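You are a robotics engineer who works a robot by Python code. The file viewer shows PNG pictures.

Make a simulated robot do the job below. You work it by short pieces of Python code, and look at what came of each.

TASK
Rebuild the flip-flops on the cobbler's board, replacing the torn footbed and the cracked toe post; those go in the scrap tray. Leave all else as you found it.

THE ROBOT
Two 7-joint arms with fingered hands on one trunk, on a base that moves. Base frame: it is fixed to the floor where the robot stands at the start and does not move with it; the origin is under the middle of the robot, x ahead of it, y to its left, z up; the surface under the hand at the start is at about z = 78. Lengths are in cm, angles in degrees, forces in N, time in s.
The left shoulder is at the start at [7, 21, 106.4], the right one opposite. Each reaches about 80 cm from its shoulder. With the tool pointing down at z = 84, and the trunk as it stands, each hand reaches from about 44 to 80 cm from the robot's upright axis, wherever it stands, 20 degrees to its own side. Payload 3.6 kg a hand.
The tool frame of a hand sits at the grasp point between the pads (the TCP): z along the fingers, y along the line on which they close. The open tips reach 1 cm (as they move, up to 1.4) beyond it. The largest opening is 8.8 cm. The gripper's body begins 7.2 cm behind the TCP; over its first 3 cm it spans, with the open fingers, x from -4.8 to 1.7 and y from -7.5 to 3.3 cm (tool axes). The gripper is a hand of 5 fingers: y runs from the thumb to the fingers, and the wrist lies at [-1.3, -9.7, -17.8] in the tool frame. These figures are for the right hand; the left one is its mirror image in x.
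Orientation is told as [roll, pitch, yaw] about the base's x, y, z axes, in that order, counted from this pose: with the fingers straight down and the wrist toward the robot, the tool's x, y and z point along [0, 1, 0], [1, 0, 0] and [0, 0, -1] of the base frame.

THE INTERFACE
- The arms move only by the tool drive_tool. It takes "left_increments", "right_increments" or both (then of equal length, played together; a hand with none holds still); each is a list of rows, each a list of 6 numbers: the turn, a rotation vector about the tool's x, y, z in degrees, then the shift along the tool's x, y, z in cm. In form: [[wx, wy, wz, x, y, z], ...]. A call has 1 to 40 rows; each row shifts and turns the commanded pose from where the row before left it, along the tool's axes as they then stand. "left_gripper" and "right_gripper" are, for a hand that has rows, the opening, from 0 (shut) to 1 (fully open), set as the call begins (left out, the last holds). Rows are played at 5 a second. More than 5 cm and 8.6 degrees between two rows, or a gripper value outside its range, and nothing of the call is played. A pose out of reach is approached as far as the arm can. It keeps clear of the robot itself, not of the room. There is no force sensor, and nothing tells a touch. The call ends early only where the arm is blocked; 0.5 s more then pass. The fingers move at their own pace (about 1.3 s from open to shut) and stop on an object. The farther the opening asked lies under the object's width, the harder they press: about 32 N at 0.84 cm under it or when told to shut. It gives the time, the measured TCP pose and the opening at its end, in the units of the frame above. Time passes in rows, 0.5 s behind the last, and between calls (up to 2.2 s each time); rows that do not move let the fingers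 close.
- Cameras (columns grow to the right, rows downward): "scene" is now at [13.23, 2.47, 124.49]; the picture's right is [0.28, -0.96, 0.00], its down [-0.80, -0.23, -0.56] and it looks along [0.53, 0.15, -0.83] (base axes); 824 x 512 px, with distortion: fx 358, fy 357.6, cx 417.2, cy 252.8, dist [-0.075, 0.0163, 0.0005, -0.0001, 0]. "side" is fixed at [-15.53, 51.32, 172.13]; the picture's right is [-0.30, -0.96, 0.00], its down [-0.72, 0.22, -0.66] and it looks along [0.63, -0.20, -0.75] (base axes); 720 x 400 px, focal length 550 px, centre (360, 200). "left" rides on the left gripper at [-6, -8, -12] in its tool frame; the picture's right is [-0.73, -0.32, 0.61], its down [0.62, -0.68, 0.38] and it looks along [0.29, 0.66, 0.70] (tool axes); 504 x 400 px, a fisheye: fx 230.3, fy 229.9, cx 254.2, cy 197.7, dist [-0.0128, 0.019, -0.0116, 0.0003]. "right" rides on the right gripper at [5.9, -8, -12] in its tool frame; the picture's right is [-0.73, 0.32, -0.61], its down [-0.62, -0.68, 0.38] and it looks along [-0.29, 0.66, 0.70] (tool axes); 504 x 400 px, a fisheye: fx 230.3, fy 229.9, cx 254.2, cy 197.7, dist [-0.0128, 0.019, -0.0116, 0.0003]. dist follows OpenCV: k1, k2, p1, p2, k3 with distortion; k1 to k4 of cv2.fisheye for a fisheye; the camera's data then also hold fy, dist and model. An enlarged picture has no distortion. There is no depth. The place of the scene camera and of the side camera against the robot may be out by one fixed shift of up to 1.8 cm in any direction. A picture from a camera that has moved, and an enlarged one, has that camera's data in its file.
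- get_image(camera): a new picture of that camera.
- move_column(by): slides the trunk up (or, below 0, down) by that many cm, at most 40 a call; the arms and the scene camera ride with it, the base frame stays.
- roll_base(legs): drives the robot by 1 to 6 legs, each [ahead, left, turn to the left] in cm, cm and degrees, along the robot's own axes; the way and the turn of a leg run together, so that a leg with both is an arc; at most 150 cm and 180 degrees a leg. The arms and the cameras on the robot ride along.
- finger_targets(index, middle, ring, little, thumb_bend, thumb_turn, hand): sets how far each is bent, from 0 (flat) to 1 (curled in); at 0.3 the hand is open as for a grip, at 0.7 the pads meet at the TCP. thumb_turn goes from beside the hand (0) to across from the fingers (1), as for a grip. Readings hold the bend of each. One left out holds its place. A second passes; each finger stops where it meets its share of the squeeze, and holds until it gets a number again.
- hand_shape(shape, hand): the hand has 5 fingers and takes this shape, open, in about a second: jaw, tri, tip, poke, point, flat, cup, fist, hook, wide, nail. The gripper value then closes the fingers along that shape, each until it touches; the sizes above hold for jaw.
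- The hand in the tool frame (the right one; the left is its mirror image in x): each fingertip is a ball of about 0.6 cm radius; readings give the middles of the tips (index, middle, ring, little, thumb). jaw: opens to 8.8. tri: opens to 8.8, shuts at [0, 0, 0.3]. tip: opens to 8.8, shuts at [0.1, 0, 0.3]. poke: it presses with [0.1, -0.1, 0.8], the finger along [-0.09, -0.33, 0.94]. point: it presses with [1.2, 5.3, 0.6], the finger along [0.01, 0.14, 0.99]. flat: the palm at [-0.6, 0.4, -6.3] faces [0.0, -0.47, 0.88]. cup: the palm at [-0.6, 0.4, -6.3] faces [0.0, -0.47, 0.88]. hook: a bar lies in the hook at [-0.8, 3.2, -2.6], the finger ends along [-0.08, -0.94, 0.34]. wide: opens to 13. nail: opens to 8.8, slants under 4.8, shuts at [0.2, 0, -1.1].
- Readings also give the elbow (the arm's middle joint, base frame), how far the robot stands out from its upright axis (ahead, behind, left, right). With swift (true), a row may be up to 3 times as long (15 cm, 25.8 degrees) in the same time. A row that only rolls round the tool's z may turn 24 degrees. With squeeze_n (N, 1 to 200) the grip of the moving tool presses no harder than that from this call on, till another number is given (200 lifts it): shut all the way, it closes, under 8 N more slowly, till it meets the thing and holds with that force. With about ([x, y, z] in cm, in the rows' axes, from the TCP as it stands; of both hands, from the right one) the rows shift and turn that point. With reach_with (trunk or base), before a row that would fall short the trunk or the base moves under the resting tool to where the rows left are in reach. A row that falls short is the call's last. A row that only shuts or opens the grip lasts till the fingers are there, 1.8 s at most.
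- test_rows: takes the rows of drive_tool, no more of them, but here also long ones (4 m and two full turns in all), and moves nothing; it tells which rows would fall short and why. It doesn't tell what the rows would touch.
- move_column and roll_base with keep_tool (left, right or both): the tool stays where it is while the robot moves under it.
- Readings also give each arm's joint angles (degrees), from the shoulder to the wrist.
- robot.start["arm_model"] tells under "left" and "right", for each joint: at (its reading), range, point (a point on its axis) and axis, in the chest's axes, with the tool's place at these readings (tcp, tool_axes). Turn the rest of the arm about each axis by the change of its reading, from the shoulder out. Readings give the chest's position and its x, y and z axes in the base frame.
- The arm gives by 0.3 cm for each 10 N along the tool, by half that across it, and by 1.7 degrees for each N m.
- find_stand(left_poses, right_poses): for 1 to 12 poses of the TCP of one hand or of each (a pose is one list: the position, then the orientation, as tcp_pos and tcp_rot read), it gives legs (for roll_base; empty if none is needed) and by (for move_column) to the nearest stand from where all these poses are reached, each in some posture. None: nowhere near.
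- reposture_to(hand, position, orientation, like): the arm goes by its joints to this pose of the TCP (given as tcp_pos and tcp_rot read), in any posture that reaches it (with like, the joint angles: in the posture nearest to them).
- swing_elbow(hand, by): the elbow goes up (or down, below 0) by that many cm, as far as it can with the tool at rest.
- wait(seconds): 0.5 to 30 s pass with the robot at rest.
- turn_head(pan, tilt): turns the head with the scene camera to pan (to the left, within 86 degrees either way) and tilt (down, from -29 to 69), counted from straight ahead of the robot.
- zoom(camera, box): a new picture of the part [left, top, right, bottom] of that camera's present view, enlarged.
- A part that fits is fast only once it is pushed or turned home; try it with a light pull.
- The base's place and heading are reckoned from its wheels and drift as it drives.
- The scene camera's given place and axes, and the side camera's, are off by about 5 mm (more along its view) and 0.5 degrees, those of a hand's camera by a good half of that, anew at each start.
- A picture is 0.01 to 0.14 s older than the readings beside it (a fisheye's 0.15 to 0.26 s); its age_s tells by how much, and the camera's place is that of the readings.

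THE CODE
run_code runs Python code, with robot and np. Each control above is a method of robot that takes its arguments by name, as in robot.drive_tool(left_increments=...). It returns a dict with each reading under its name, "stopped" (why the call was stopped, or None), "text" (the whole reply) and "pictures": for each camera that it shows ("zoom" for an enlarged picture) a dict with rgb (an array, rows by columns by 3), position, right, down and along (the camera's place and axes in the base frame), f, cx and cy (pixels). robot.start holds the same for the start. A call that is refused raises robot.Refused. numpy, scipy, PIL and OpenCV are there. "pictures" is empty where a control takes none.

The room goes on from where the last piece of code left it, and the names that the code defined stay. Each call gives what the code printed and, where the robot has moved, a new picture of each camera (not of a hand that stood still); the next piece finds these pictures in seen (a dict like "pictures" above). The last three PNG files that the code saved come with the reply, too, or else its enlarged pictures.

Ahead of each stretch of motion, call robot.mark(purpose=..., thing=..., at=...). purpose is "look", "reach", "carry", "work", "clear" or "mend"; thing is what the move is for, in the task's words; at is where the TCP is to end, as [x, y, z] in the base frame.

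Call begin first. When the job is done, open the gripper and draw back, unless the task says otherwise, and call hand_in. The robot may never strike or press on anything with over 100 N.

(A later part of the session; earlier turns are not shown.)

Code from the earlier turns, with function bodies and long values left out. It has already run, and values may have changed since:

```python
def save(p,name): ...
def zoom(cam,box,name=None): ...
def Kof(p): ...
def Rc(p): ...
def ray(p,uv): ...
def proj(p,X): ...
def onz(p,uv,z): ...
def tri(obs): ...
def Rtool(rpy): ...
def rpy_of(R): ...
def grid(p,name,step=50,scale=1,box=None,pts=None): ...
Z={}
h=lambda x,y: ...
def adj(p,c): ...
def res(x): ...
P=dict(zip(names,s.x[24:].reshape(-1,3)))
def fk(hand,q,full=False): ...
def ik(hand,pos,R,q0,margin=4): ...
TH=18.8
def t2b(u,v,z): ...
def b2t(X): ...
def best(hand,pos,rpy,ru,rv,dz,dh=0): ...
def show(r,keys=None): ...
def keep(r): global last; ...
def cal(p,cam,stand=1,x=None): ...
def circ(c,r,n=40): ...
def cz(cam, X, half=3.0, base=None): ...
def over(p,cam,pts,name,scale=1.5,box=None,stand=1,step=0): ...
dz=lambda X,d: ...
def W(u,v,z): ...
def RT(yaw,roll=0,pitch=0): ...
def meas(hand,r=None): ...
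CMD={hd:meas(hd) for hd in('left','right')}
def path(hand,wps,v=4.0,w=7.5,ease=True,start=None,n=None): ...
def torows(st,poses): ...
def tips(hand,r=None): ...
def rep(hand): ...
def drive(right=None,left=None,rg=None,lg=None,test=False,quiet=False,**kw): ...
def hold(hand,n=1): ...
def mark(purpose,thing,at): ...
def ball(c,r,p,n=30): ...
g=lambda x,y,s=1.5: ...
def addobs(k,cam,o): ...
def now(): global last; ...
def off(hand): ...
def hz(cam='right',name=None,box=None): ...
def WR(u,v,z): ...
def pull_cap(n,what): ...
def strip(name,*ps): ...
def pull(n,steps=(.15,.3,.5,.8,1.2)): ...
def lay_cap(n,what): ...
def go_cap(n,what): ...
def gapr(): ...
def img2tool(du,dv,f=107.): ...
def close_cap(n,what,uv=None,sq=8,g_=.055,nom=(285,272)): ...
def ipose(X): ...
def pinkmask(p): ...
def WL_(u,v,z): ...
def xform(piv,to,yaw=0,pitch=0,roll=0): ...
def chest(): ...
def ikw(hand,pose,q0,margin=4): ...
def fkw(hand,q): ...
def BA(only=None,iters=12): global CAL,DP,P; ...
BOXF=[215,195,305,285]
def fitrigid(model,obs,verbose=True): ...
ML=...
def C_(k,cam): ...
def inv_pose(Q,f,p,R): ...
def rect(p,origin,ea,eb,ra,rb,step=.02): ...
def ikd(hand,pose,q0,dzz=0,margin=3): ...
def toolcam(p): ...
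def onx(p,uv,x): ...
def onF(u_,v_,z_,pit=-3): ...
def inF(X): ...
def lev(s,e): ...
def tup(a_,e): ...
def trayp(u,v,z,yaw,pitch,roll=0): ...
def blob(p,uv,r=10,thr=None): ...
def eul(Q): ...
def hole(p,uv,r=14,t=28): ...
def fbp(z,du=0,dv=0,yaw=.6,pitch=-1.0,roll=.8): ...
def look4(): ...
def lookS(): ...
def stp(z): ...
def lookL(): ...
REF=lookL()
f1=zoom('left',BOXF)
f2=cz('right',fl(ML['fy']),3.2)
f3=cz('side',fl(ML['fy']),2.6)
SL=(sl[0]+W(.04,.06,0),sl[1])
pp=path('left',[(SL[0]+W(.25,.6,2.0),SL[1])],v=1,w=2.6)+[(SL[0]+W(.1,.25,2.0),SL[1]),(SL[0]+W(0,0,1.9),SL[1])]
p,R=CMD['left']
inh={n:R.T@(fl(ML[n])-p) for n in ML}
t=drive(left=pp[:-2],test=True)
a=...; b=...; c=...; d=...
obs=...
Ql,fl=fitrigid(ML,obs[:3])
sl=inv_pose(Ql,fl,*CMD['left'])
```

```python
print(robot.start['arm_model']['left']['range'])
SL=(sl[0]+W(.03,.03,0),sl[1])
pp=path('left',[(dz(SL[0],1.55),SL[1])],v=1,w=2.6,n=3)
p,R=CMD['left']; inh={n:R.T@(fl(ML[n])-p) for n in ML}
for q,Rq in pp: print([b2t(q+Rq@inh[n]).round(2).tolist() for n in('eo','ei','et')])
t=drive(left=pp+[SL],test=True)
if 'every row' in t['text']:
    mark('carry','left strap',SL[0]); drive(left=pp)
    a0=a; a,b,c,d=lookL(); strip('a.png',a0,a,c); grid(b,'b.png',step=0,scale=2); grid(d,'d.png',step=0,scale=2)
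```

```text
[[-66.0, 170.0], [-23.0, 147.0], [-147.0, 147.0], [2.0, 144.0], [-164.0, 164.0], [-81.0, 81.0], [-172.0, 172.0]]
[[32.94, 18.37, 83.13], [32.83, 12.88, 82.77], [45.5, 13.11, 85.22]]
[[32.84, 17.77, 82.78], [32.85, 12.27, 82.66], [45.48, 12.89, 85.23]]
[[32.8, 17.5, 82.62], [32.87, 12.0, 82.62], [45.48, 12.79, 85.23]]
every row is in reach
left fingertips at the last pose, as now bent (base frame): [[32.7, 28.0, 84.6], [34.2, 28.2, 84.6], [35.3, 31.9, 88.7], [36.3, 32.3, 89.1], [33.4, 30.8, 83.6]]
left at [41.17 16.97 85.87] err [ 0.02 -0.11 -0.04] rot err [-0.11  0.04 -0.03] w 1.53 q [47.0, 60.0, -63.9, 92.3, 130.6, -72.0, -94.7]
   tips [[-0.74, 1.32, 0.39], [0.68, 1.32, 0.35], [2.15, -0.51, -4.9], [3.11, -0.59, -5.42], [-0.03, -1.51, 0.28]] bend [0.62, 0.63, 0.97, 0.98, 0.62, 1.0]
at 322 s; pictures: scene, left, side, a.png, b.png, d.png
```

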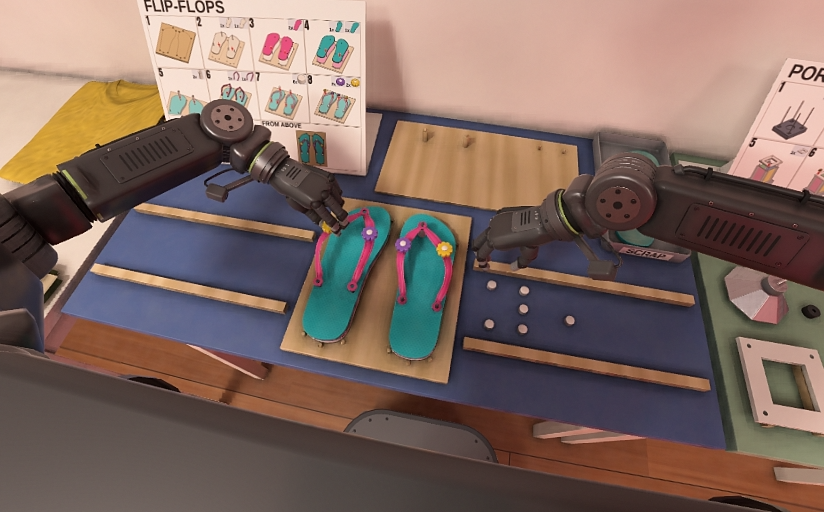

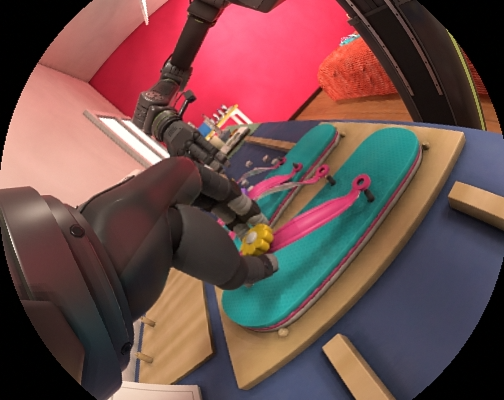

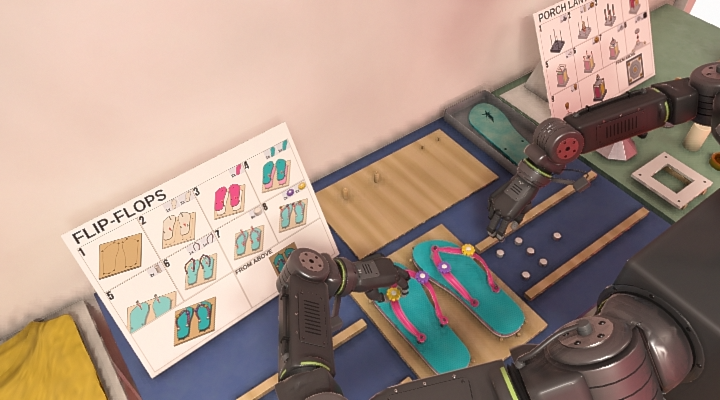

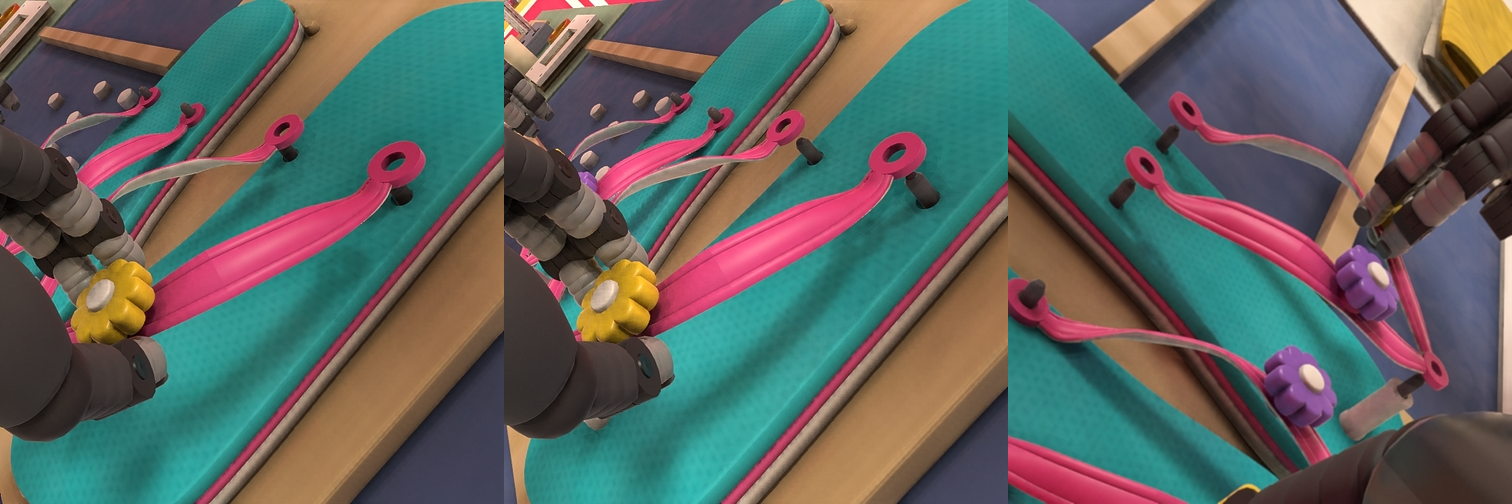

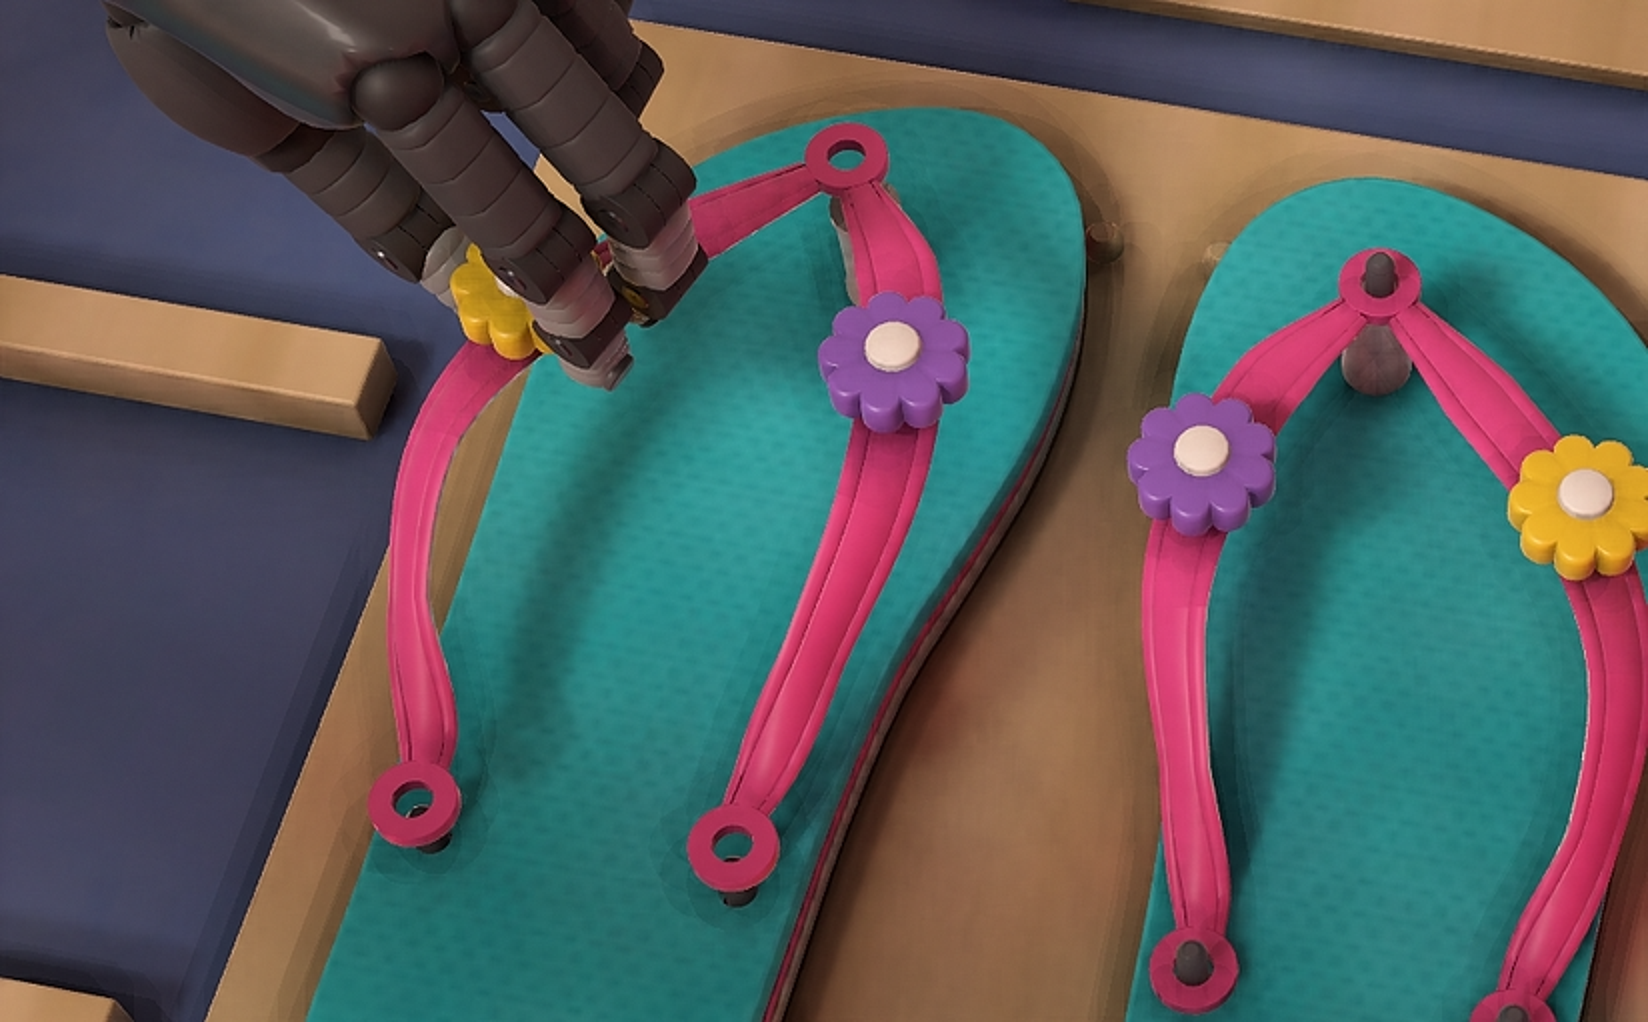

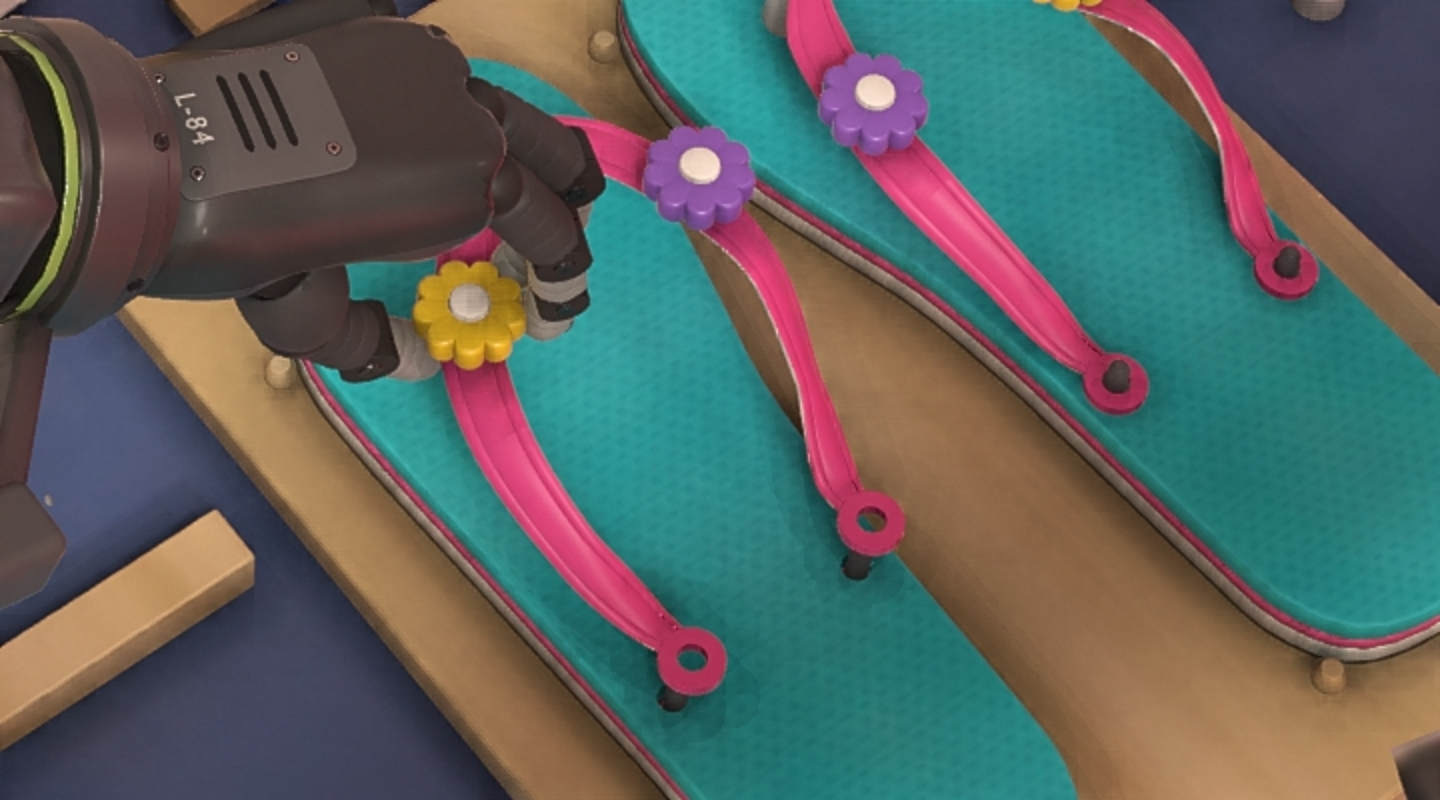

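```python
obs=[(cal(b,'scene'),dict(eo=h(413,800),ei=h(733.5,844),et=h(846,154),fp=h(893,344))),(cal(d,'side'),dict(eo=h(692,657),ei=h(871,519),fp=h(700,163),fy=h(469,301))),
(cal(c,'right'),dict(eo=(181,109),ei=(139,167),et=(430,370),fp=(371,274)))]
Ql,fl=fitrigid(ML,obs[:3]); print(eul(Ql))
for n in ML:
    oo=[(p,o[n]) for p,o in obs[:3] if n in o]
    if len(oo)>1: X,e=tri(oo); print(n,b2t(X),e)
X,e=tri([(cal(REF[1],'scene'),h(861,179)),(cal(c,'right'),(411,380))]); print('toe pin',b2t(X),e)
print(proj(cal(c,'right'),np.array([P['pLo'],P['pLi'],P['pLt']])))
c2=cz('right',P['pLt'],2.5); save(c2,'c.png')
```

```text
rms 0.043 rot(u,v,z) [0.69 1.64 1.82]
   eo [32.66 17.31 82.84] moved [-0.11 -0.16  1.77]
   ei [32.9  11.81 82.77] moved [ 0.07 -0.16  1.7 ]
   et [45.55 12.98 85.03] moved [0.11 0.22 1.35]
   fp [40.74 10.68 86.71] moved [0.22 0.04 1.46]
   fy [40.96 17.25 86.76] moved [0.01 0.05 1.53]
[1.83 1.63 0.71]
eo [32.67 17.31 82.85] [0.02 0.02 0.03]
ei [32.93 11.81 82.8 ] [0.02 0.02 0.03]
et [45.57 12.98 85.04] [0.05 0.05]
fp [40.71 10.67 86.69] [0.01 0.02 0.02]
toe pin [45.48 12.84 84.34] [0.02 0.02]
[[167.27 130.1 ]
 [122.38 184.11]
 [412.96 379.81]]
at 322 s; pictures: c.png
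```

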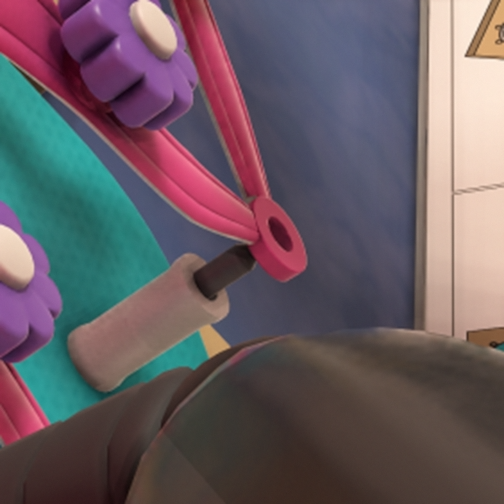

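```python
sl=inv_pose(Ql,fl,*CMD['left']); SL=(sl[0]+W(.03,.035,0),sl[1])
drive(left=[(dz(SL[0],e),SL[1]) for e in(1.4,1.2,.95,.7,.45,.2,.0)])
a0=a; a,b,c,d=lookL(); strip('a.png',a0,a,c); grid(b,'b.png',step=0,scale=1.5); grid(d,'d.png',step=0,scale=1.5)
```

```text
left at [41.21 17.13 84.27] err [ 0.02  0.1  -0.11] rot err [-0.05  0.34 -0.19] w 1.53 q [45.7, 58.4, -63.7, 89.9, 130.0, -73.0, -98.7]
   tips [[-0.74, 1.32, 0.39], [0.71, 1.47, 0.24], [2.15, -0.57, -4.83], [3.0, -0.75, -5.3], [0.12, -1.57, 0.32]] bend [0.62, 0.63, 0.96, 0.97, 0.63, 1.0]
at 323 s; pictures: scene, left, side, a.png, b.png, d.png
```

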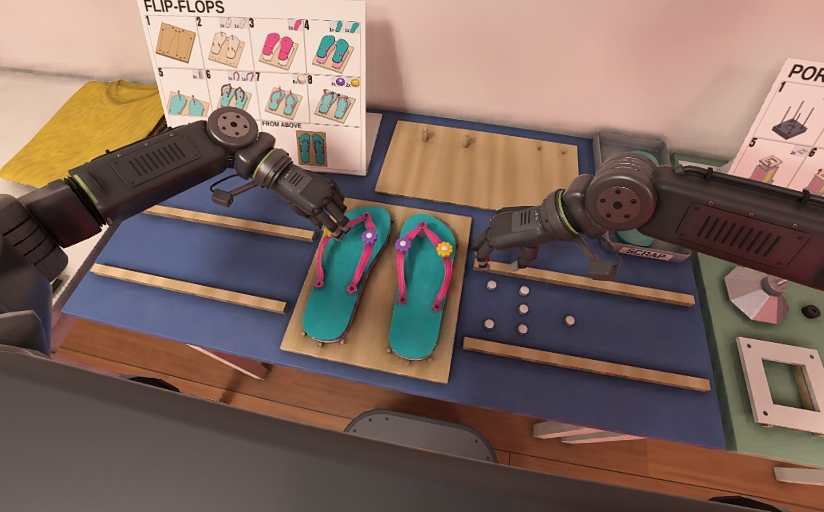

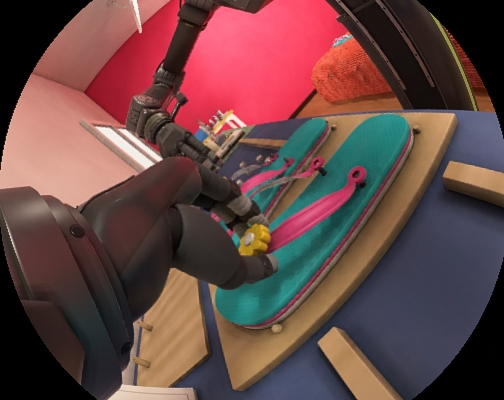

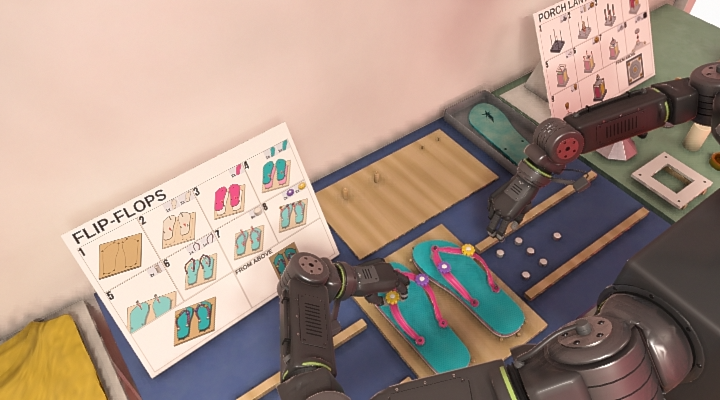

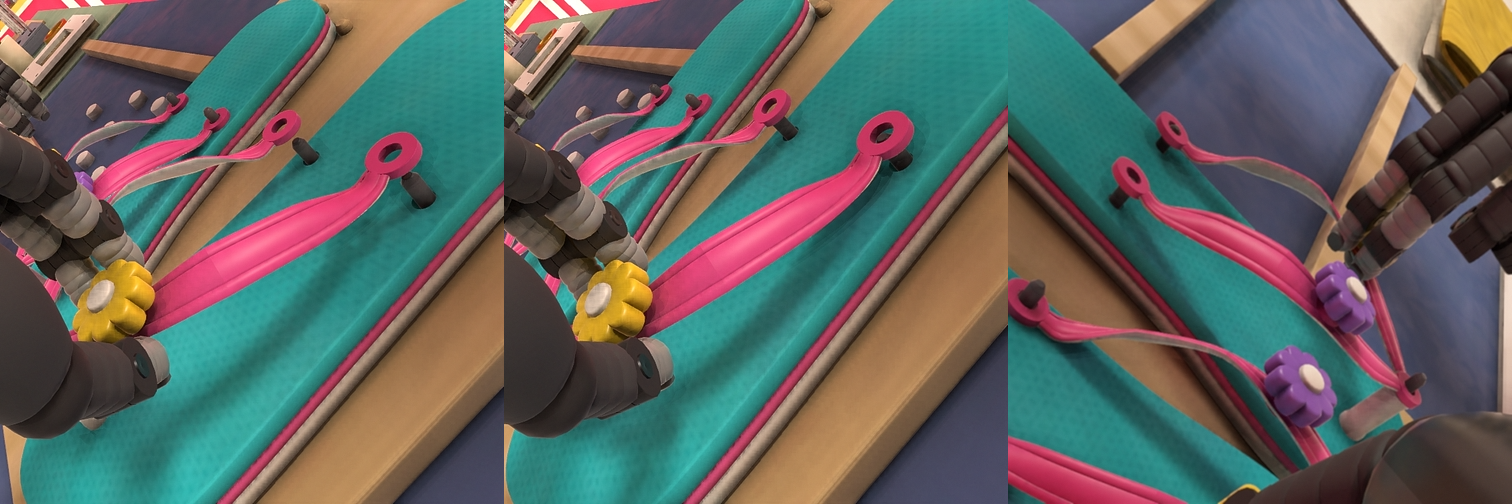

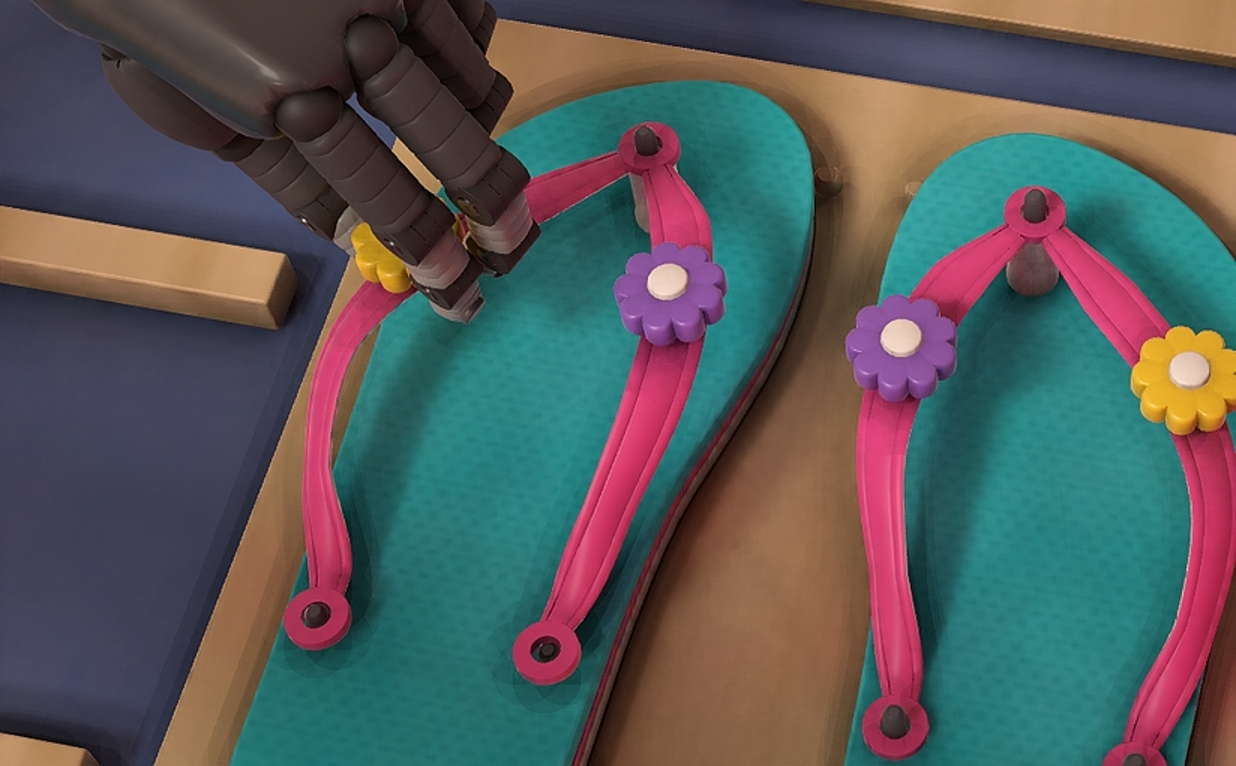

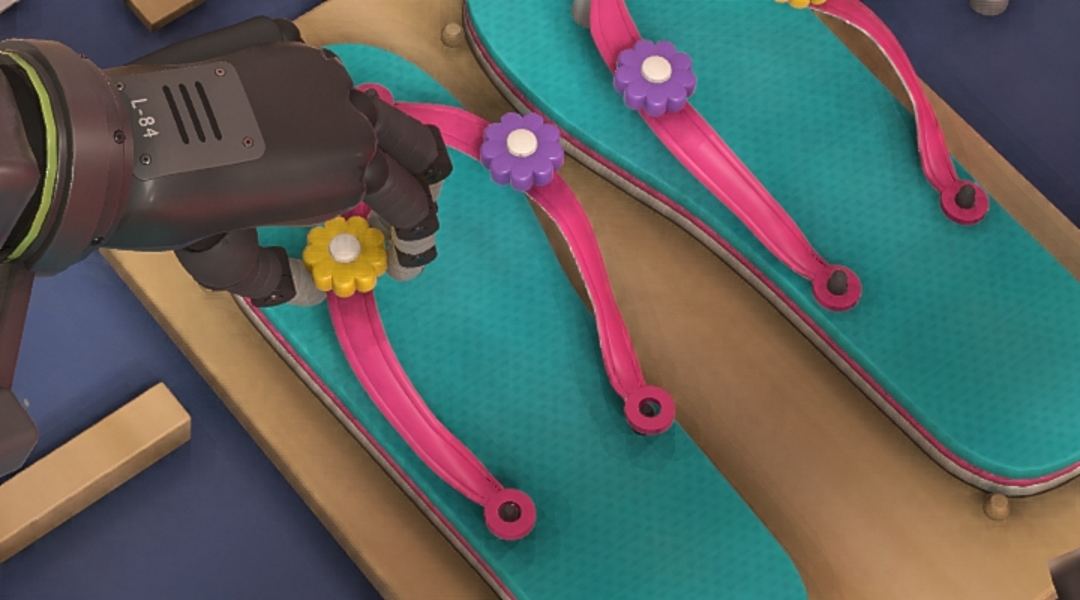

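```python
obs=[(cal(b,'scene'),dict(eo=g(318,615),ei=g(546,650),et=g(648,146),fp=g(667,281))),(cal(d,'side'),dict(eo=g(510,511),ei=g(650,407),fp=g(521,142),fy=g(344,247))),
(cal(c,'right'),dict(eo=(167,129),ei=(126,175),et=(402,387),fp=(350,290)))]
Ql,fl=fitrigid(ML,obs[:3]); print(eul(Ql))
for n in ML:
    oo=[(p,o[n]) for p,o in obs[:3] if n in o]
    if len(oo)>1: X,e=tri(oo); print(n,b2t(X),e)
sl=inv_pose(Ql,fl,*CMD['left']); print(b2t(sl[0]),rpy_of(sl[1])-[0,0,TH],b2t(CMD['left'][0]),rpy_of(CMD['left'][1])-[0,0,TH])
c2=cz('right',P['pLi'],2.2); c3=cz('left',P['pLi'],2.2); strip('c.png',c2,c3)
```

```text
rms 0.058 rot(u,v,z) [-2.97  3.69 -0.36]
   eo [32.71 17.47 81.81] moved [-0.06 -0.    0.74]
   ei [32.75 11.97 82.09] moved [-0.09  0.    1.02]
   et [45.5  12.8  83.84] moved [0.06 0.04 0.16]
   fp [40.67 10.8  85.83] moved [0.16 0.16 0.58]
   fy [41.13 17.34 85.44] moved [0.19 0.15 0.22]
[-0.46  3.68 -2.98]
eo [32.74 17.45 81.82] [0.04 0.05 0.06]
ei [32.76 11.97 82.15] [0.01 0.03 0.04]
et [45.46 12.76 83.92] [0.02 0.02]
fp [40.66 10.79 85.77] [0.03 0.02 0.04]
[41.07 16.95 84.16] [   6.3   -18.72 -109.62] [41.19 17.04 84.38] [   3.63  -22.74 -109.03]
at 323 s; pictures: c.png
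```

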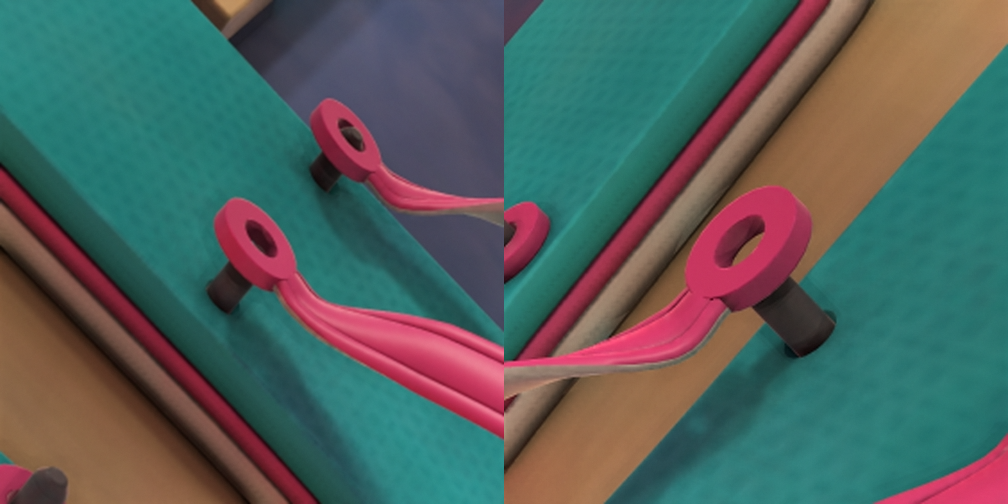

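```python
SL=(sl[0]+W(.05,.03,-.05),sl[1])
drive(left=path('left',[SL],n=4,ease=False))
a0=a; a,b,c,d=lookL(); strip('a.png',a0,a,c); grid(b,'b.png',step=0,scale=1.5); grid(d,'d.png',step=0,scale=1.5)
```

```text
left at [41.16 17.09 83.92] err [ 0.04  0.11 -0.19] rot err [-0.2  -0.03 -0.15] w 1.6 q [45.4, 60.1, -63.9, 94.1, 126.2, -68.8, -98.0]
   tips [[-0.74, 1.32, 0.39], [0.68, 1.5, 0.28], [2.1, -0.52, -4.76], [3.0, -0.73, -5.21], [0.12, -1.57, 0.32]] bend [0.62, 0.62, 0.95, 0.96, 0.63, 1.0]
at 325 s; pictures: scene, left, side, a.png, b.png, d.png
```

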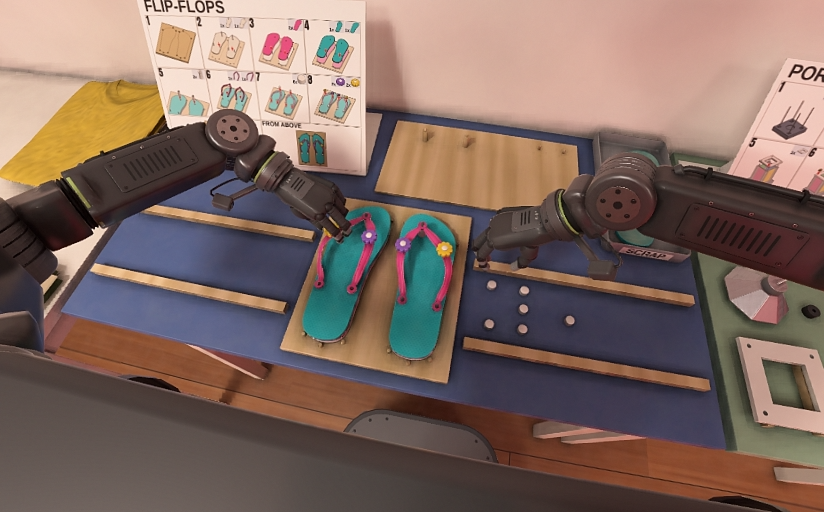

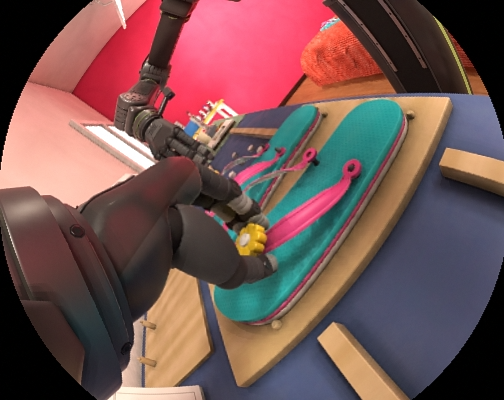

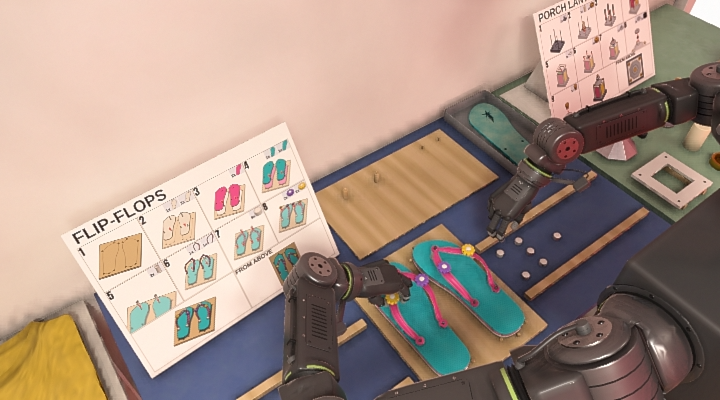

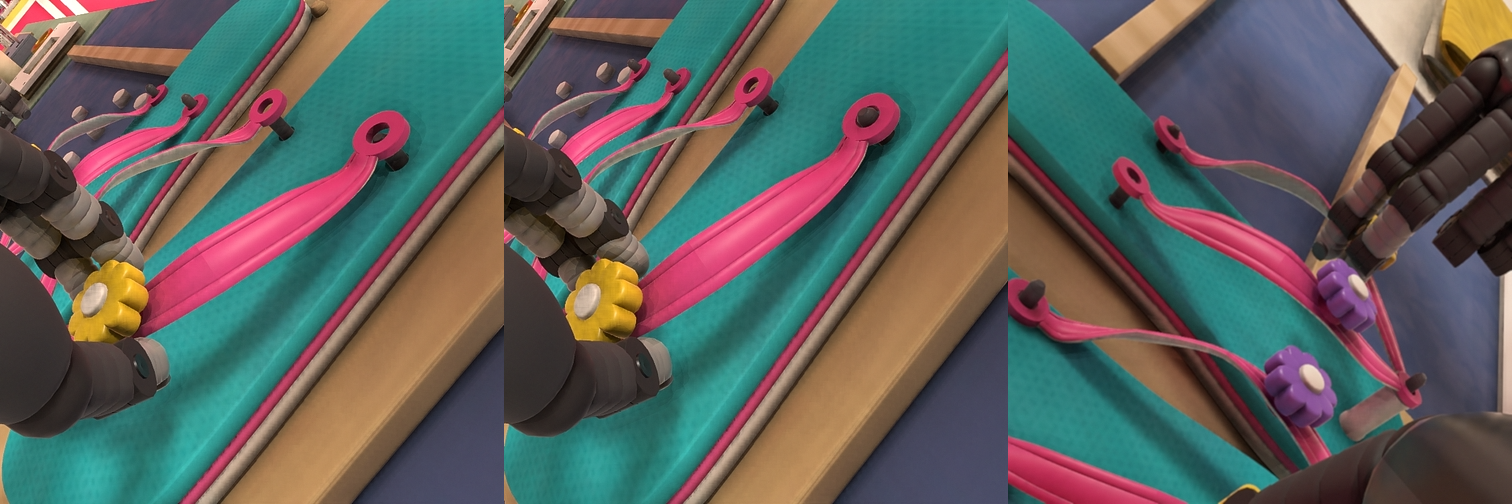

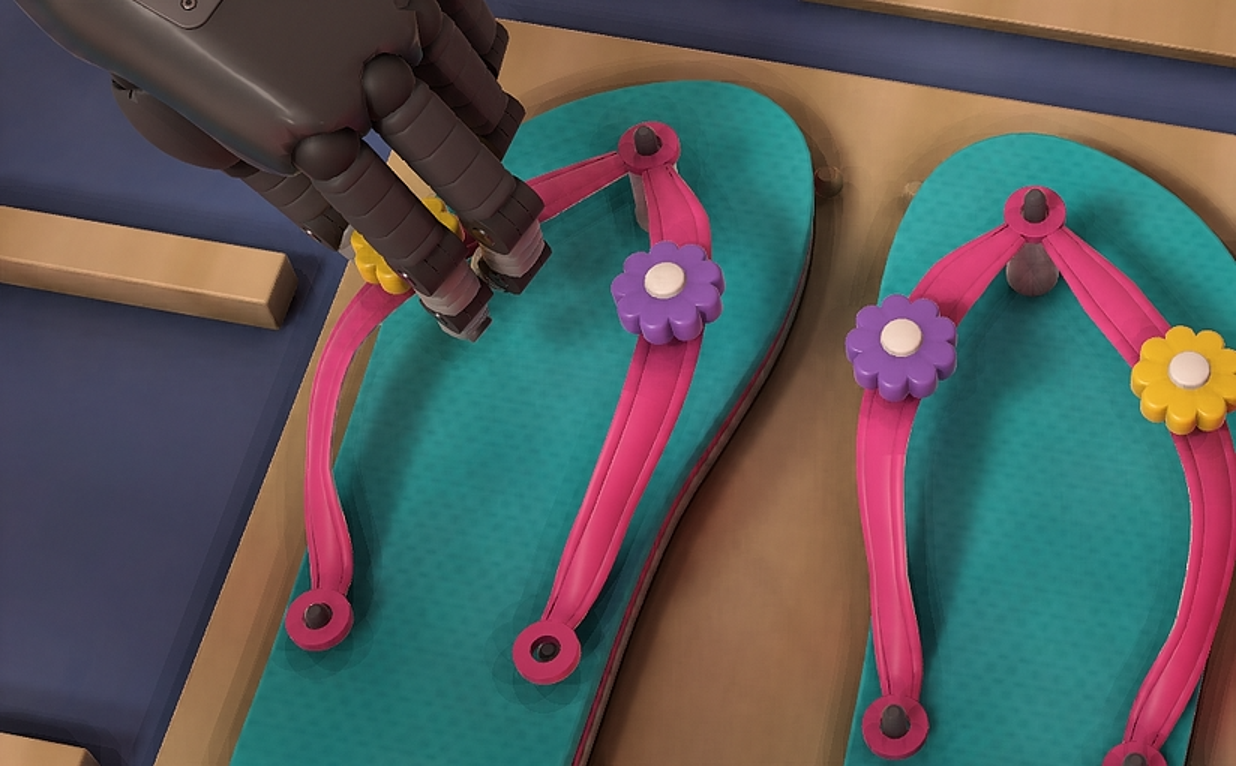

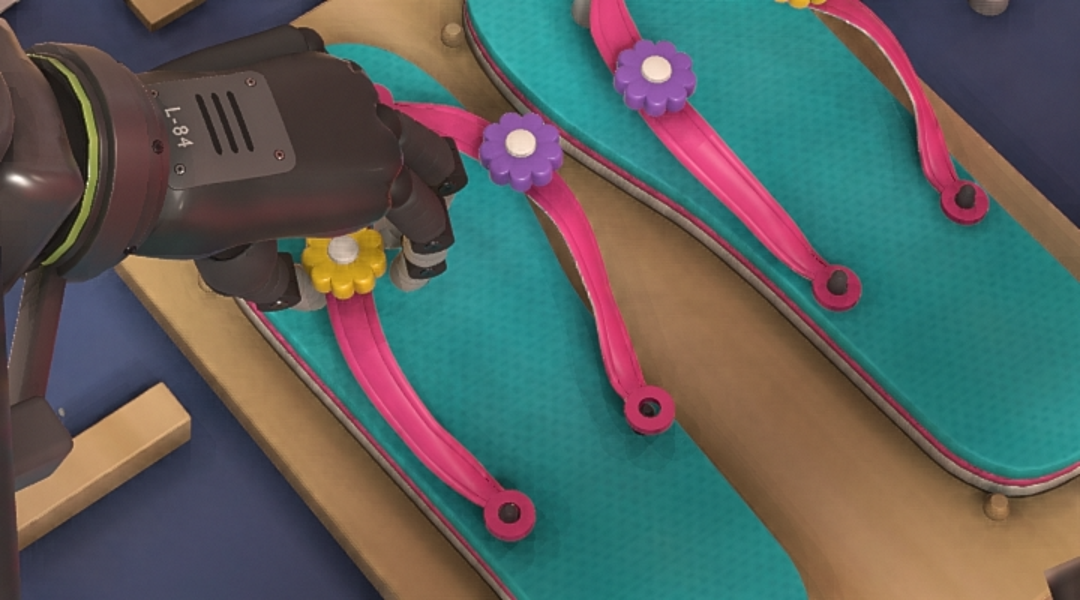

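```python
p,R=CMD['left']; mark('mend','left strap',W(41,17.25,87))
R100=RT(-100)
pp=[(p,R)]*2+path('left',[(W(41.1,17.3,85.6),RT(-105,-10,2)),(W(41.0,17.25,87.0),R100)],v=1.2,w=6)
drive(left=pp,lg=.46)
a,b,c,d=lookL(); strip('a.png',a,c); grid(b,'b.png',step=0,scale=1.5); grid(d,'d.png',step=0,scale=1.5)
```

```text
left at [41.07 17.24 87.02] err [ 0.07 -0.01  0.02] rot err [-0.21 -0.06  0.1 ] w 3.76 q [57.1, 62.9, -70.7, 107.9, 106.5, -66.1, -65.7]
   tips [[-0.78, 2.56, 0.36], [0.71, 2.6, 0.33], [2.1, -0.52, -4.76], [3.0, -0.73, -5.21], [-0.07, -2.78, 0.27]] bend [0.52, 0.52, 0.95, 0.96, 0.53, 1.0]
at 327 s; pictures: scene, left, side, a.png, b.png, d.png
```

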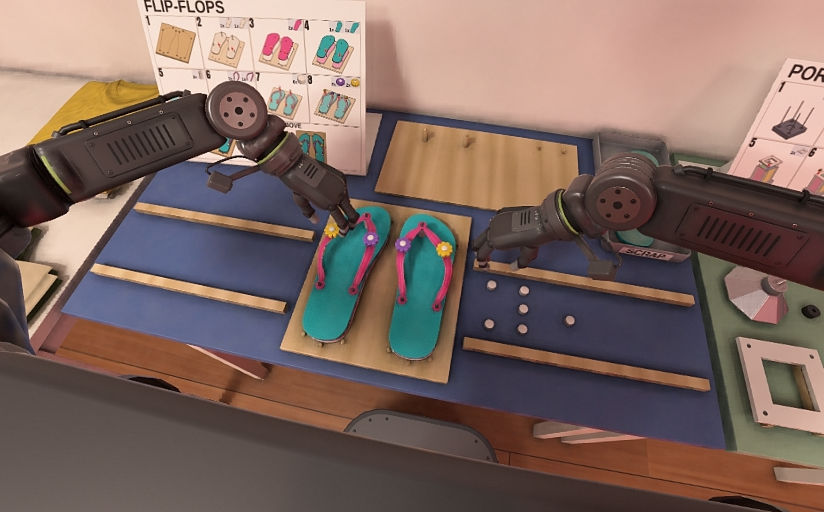

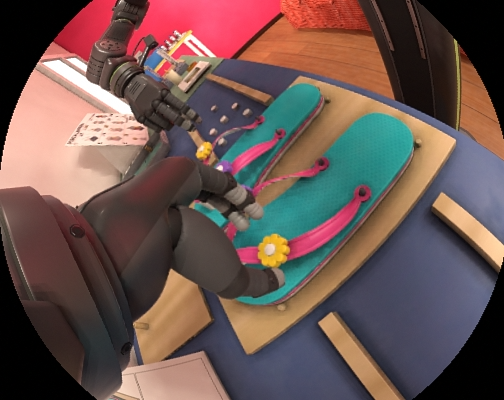

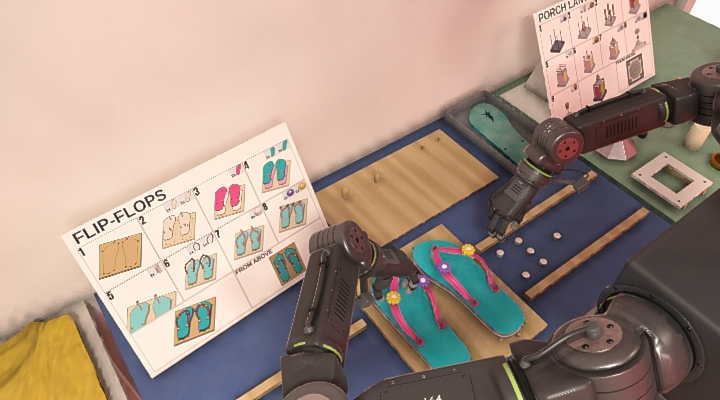

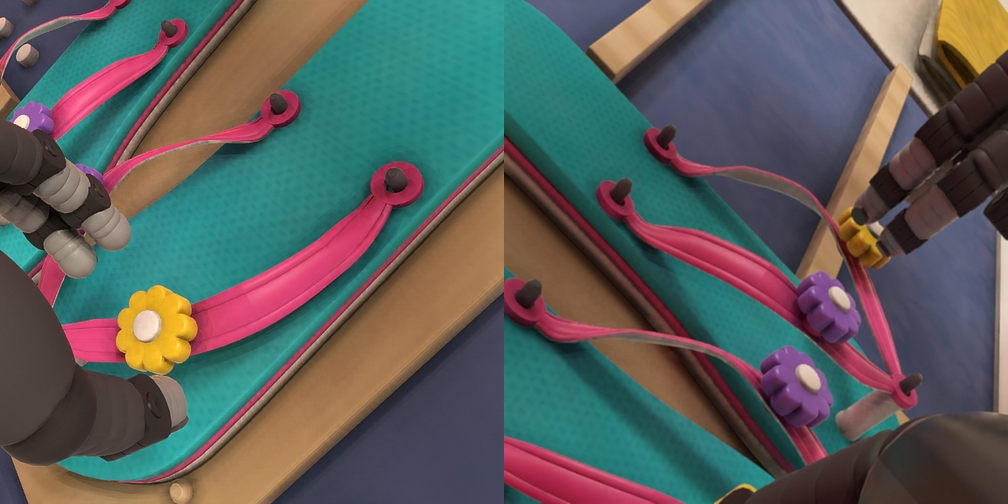

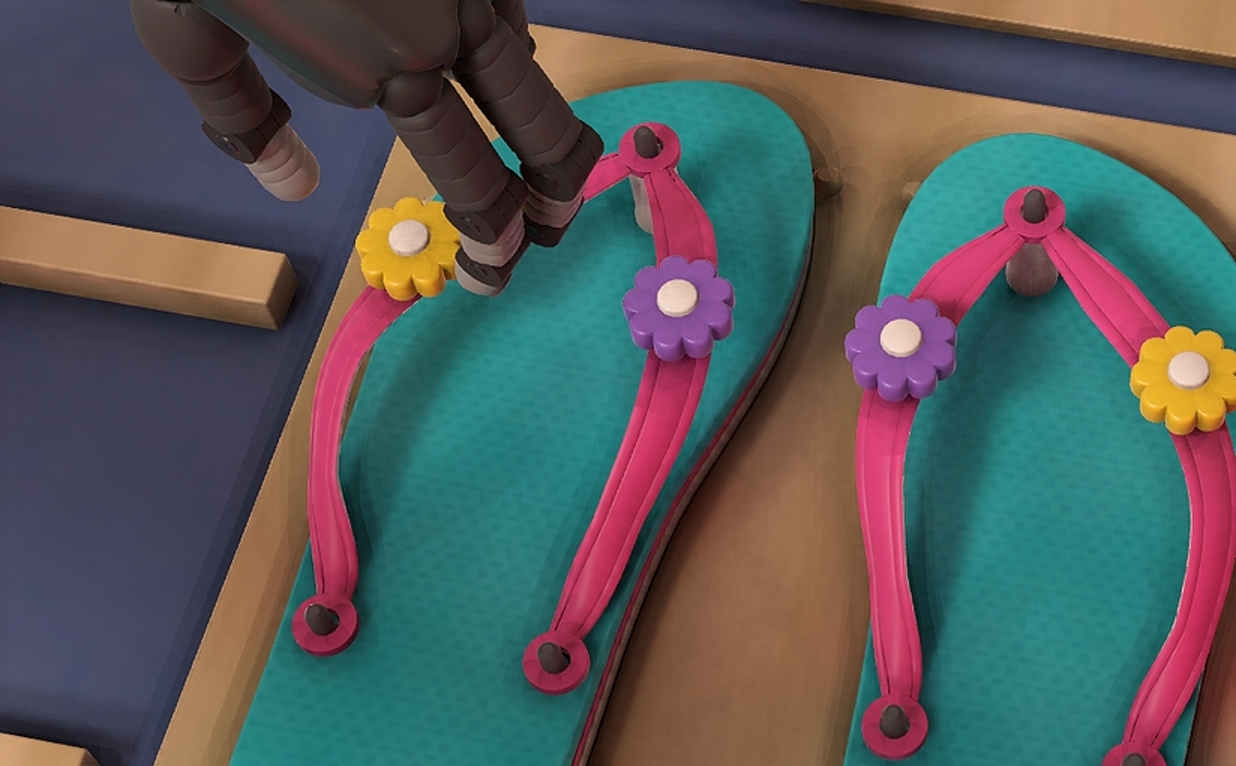

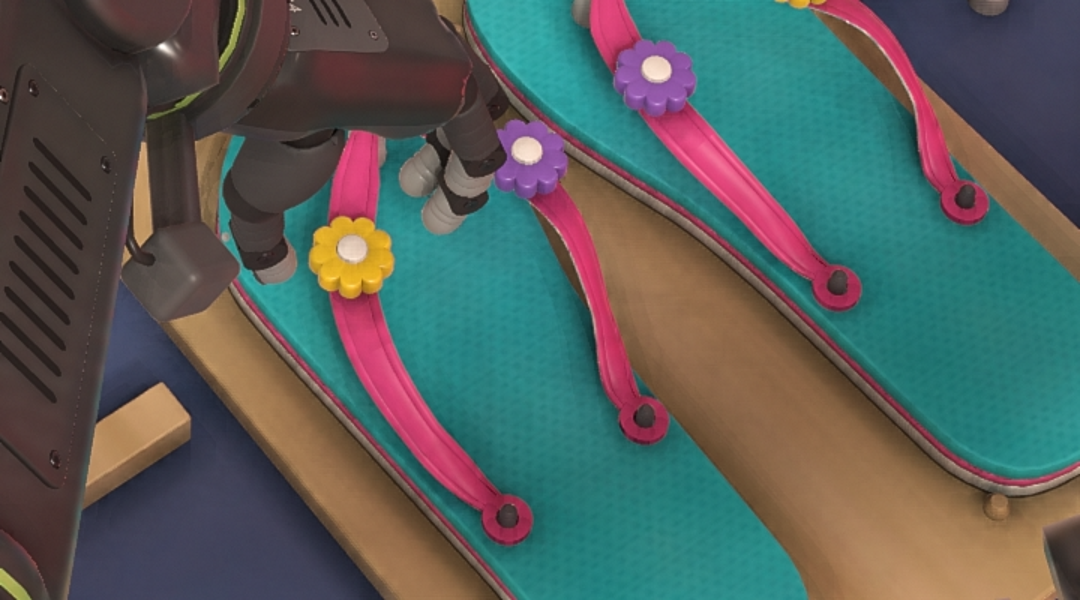

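```python
mark('clear','left strap',W(44,32,90))
drive(left=path('left',[(W(41.5,19,89),RT(-98)),(W(44,32,90),RT(-90))],v=4))
Z['capC']=zoom('scene',[470,265,590,345],'a.png'); Z['capS']=zoom('side',[480,220,580,290],'b.png'); Z['capR']=zoom('right',[70,195,225,390],'c.png')
for k,cam in(('capC','scene'),('capS','side'),('capR','right')): print(k,{n:proj(cal(Z[k],cam),P['k'+n])[0].round().tolist() for n in('Ro','Rt','Lo','Li','Lt','Ri')})
```

```text
left at [44.25 31.95 89.88] err [ 0.25 -0.05 -0.12] rot err [-0.2  0.3 -0.3] w 3.76 q [56.5, 72.8, -63.5, 90.6, 117.4, -76.3, -81.0]
   tips [[-0.78, 2.56, 0.36], [0.71, 2.6, 0.33], [2.1, -0.52, -4.76], [3.0, -0.73, -5.21], [-0.07, -2.78, 0.27]] bend [0.52, 0.52, 0.95, 0.96, 0.53, 1.0]
capC {'Ro': [150.0, 366.0], 'Rt': [164.0, 119.0], 'Lo': [359.0, 400.0], 'Li': [365.0, 272.0], 'Lt': [369.0, 156.0], 'Ri': [664.0, 346.0]}
capS {'Ro': [329.0, 312.0], 'Rt': [183.0, 186.0], 'Lo': [429.0, 238.0], 'Li': [356.0, 175.0], 'Lt': [288.0, 116.0], 'Ri': [507.0, 89.0]}
capR {'Ro': [371.0, 28.0], 'Rt': [445.0, 74.0], 'Lo': [314.0, 93.0], 'Li': [365.0, 120.0], 'Lt': [408.0, 142.0], 'Ri': [232.0, 288.0]}
at 329 s; pictures: scene, left, side, a.png, b.png, c.png
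```

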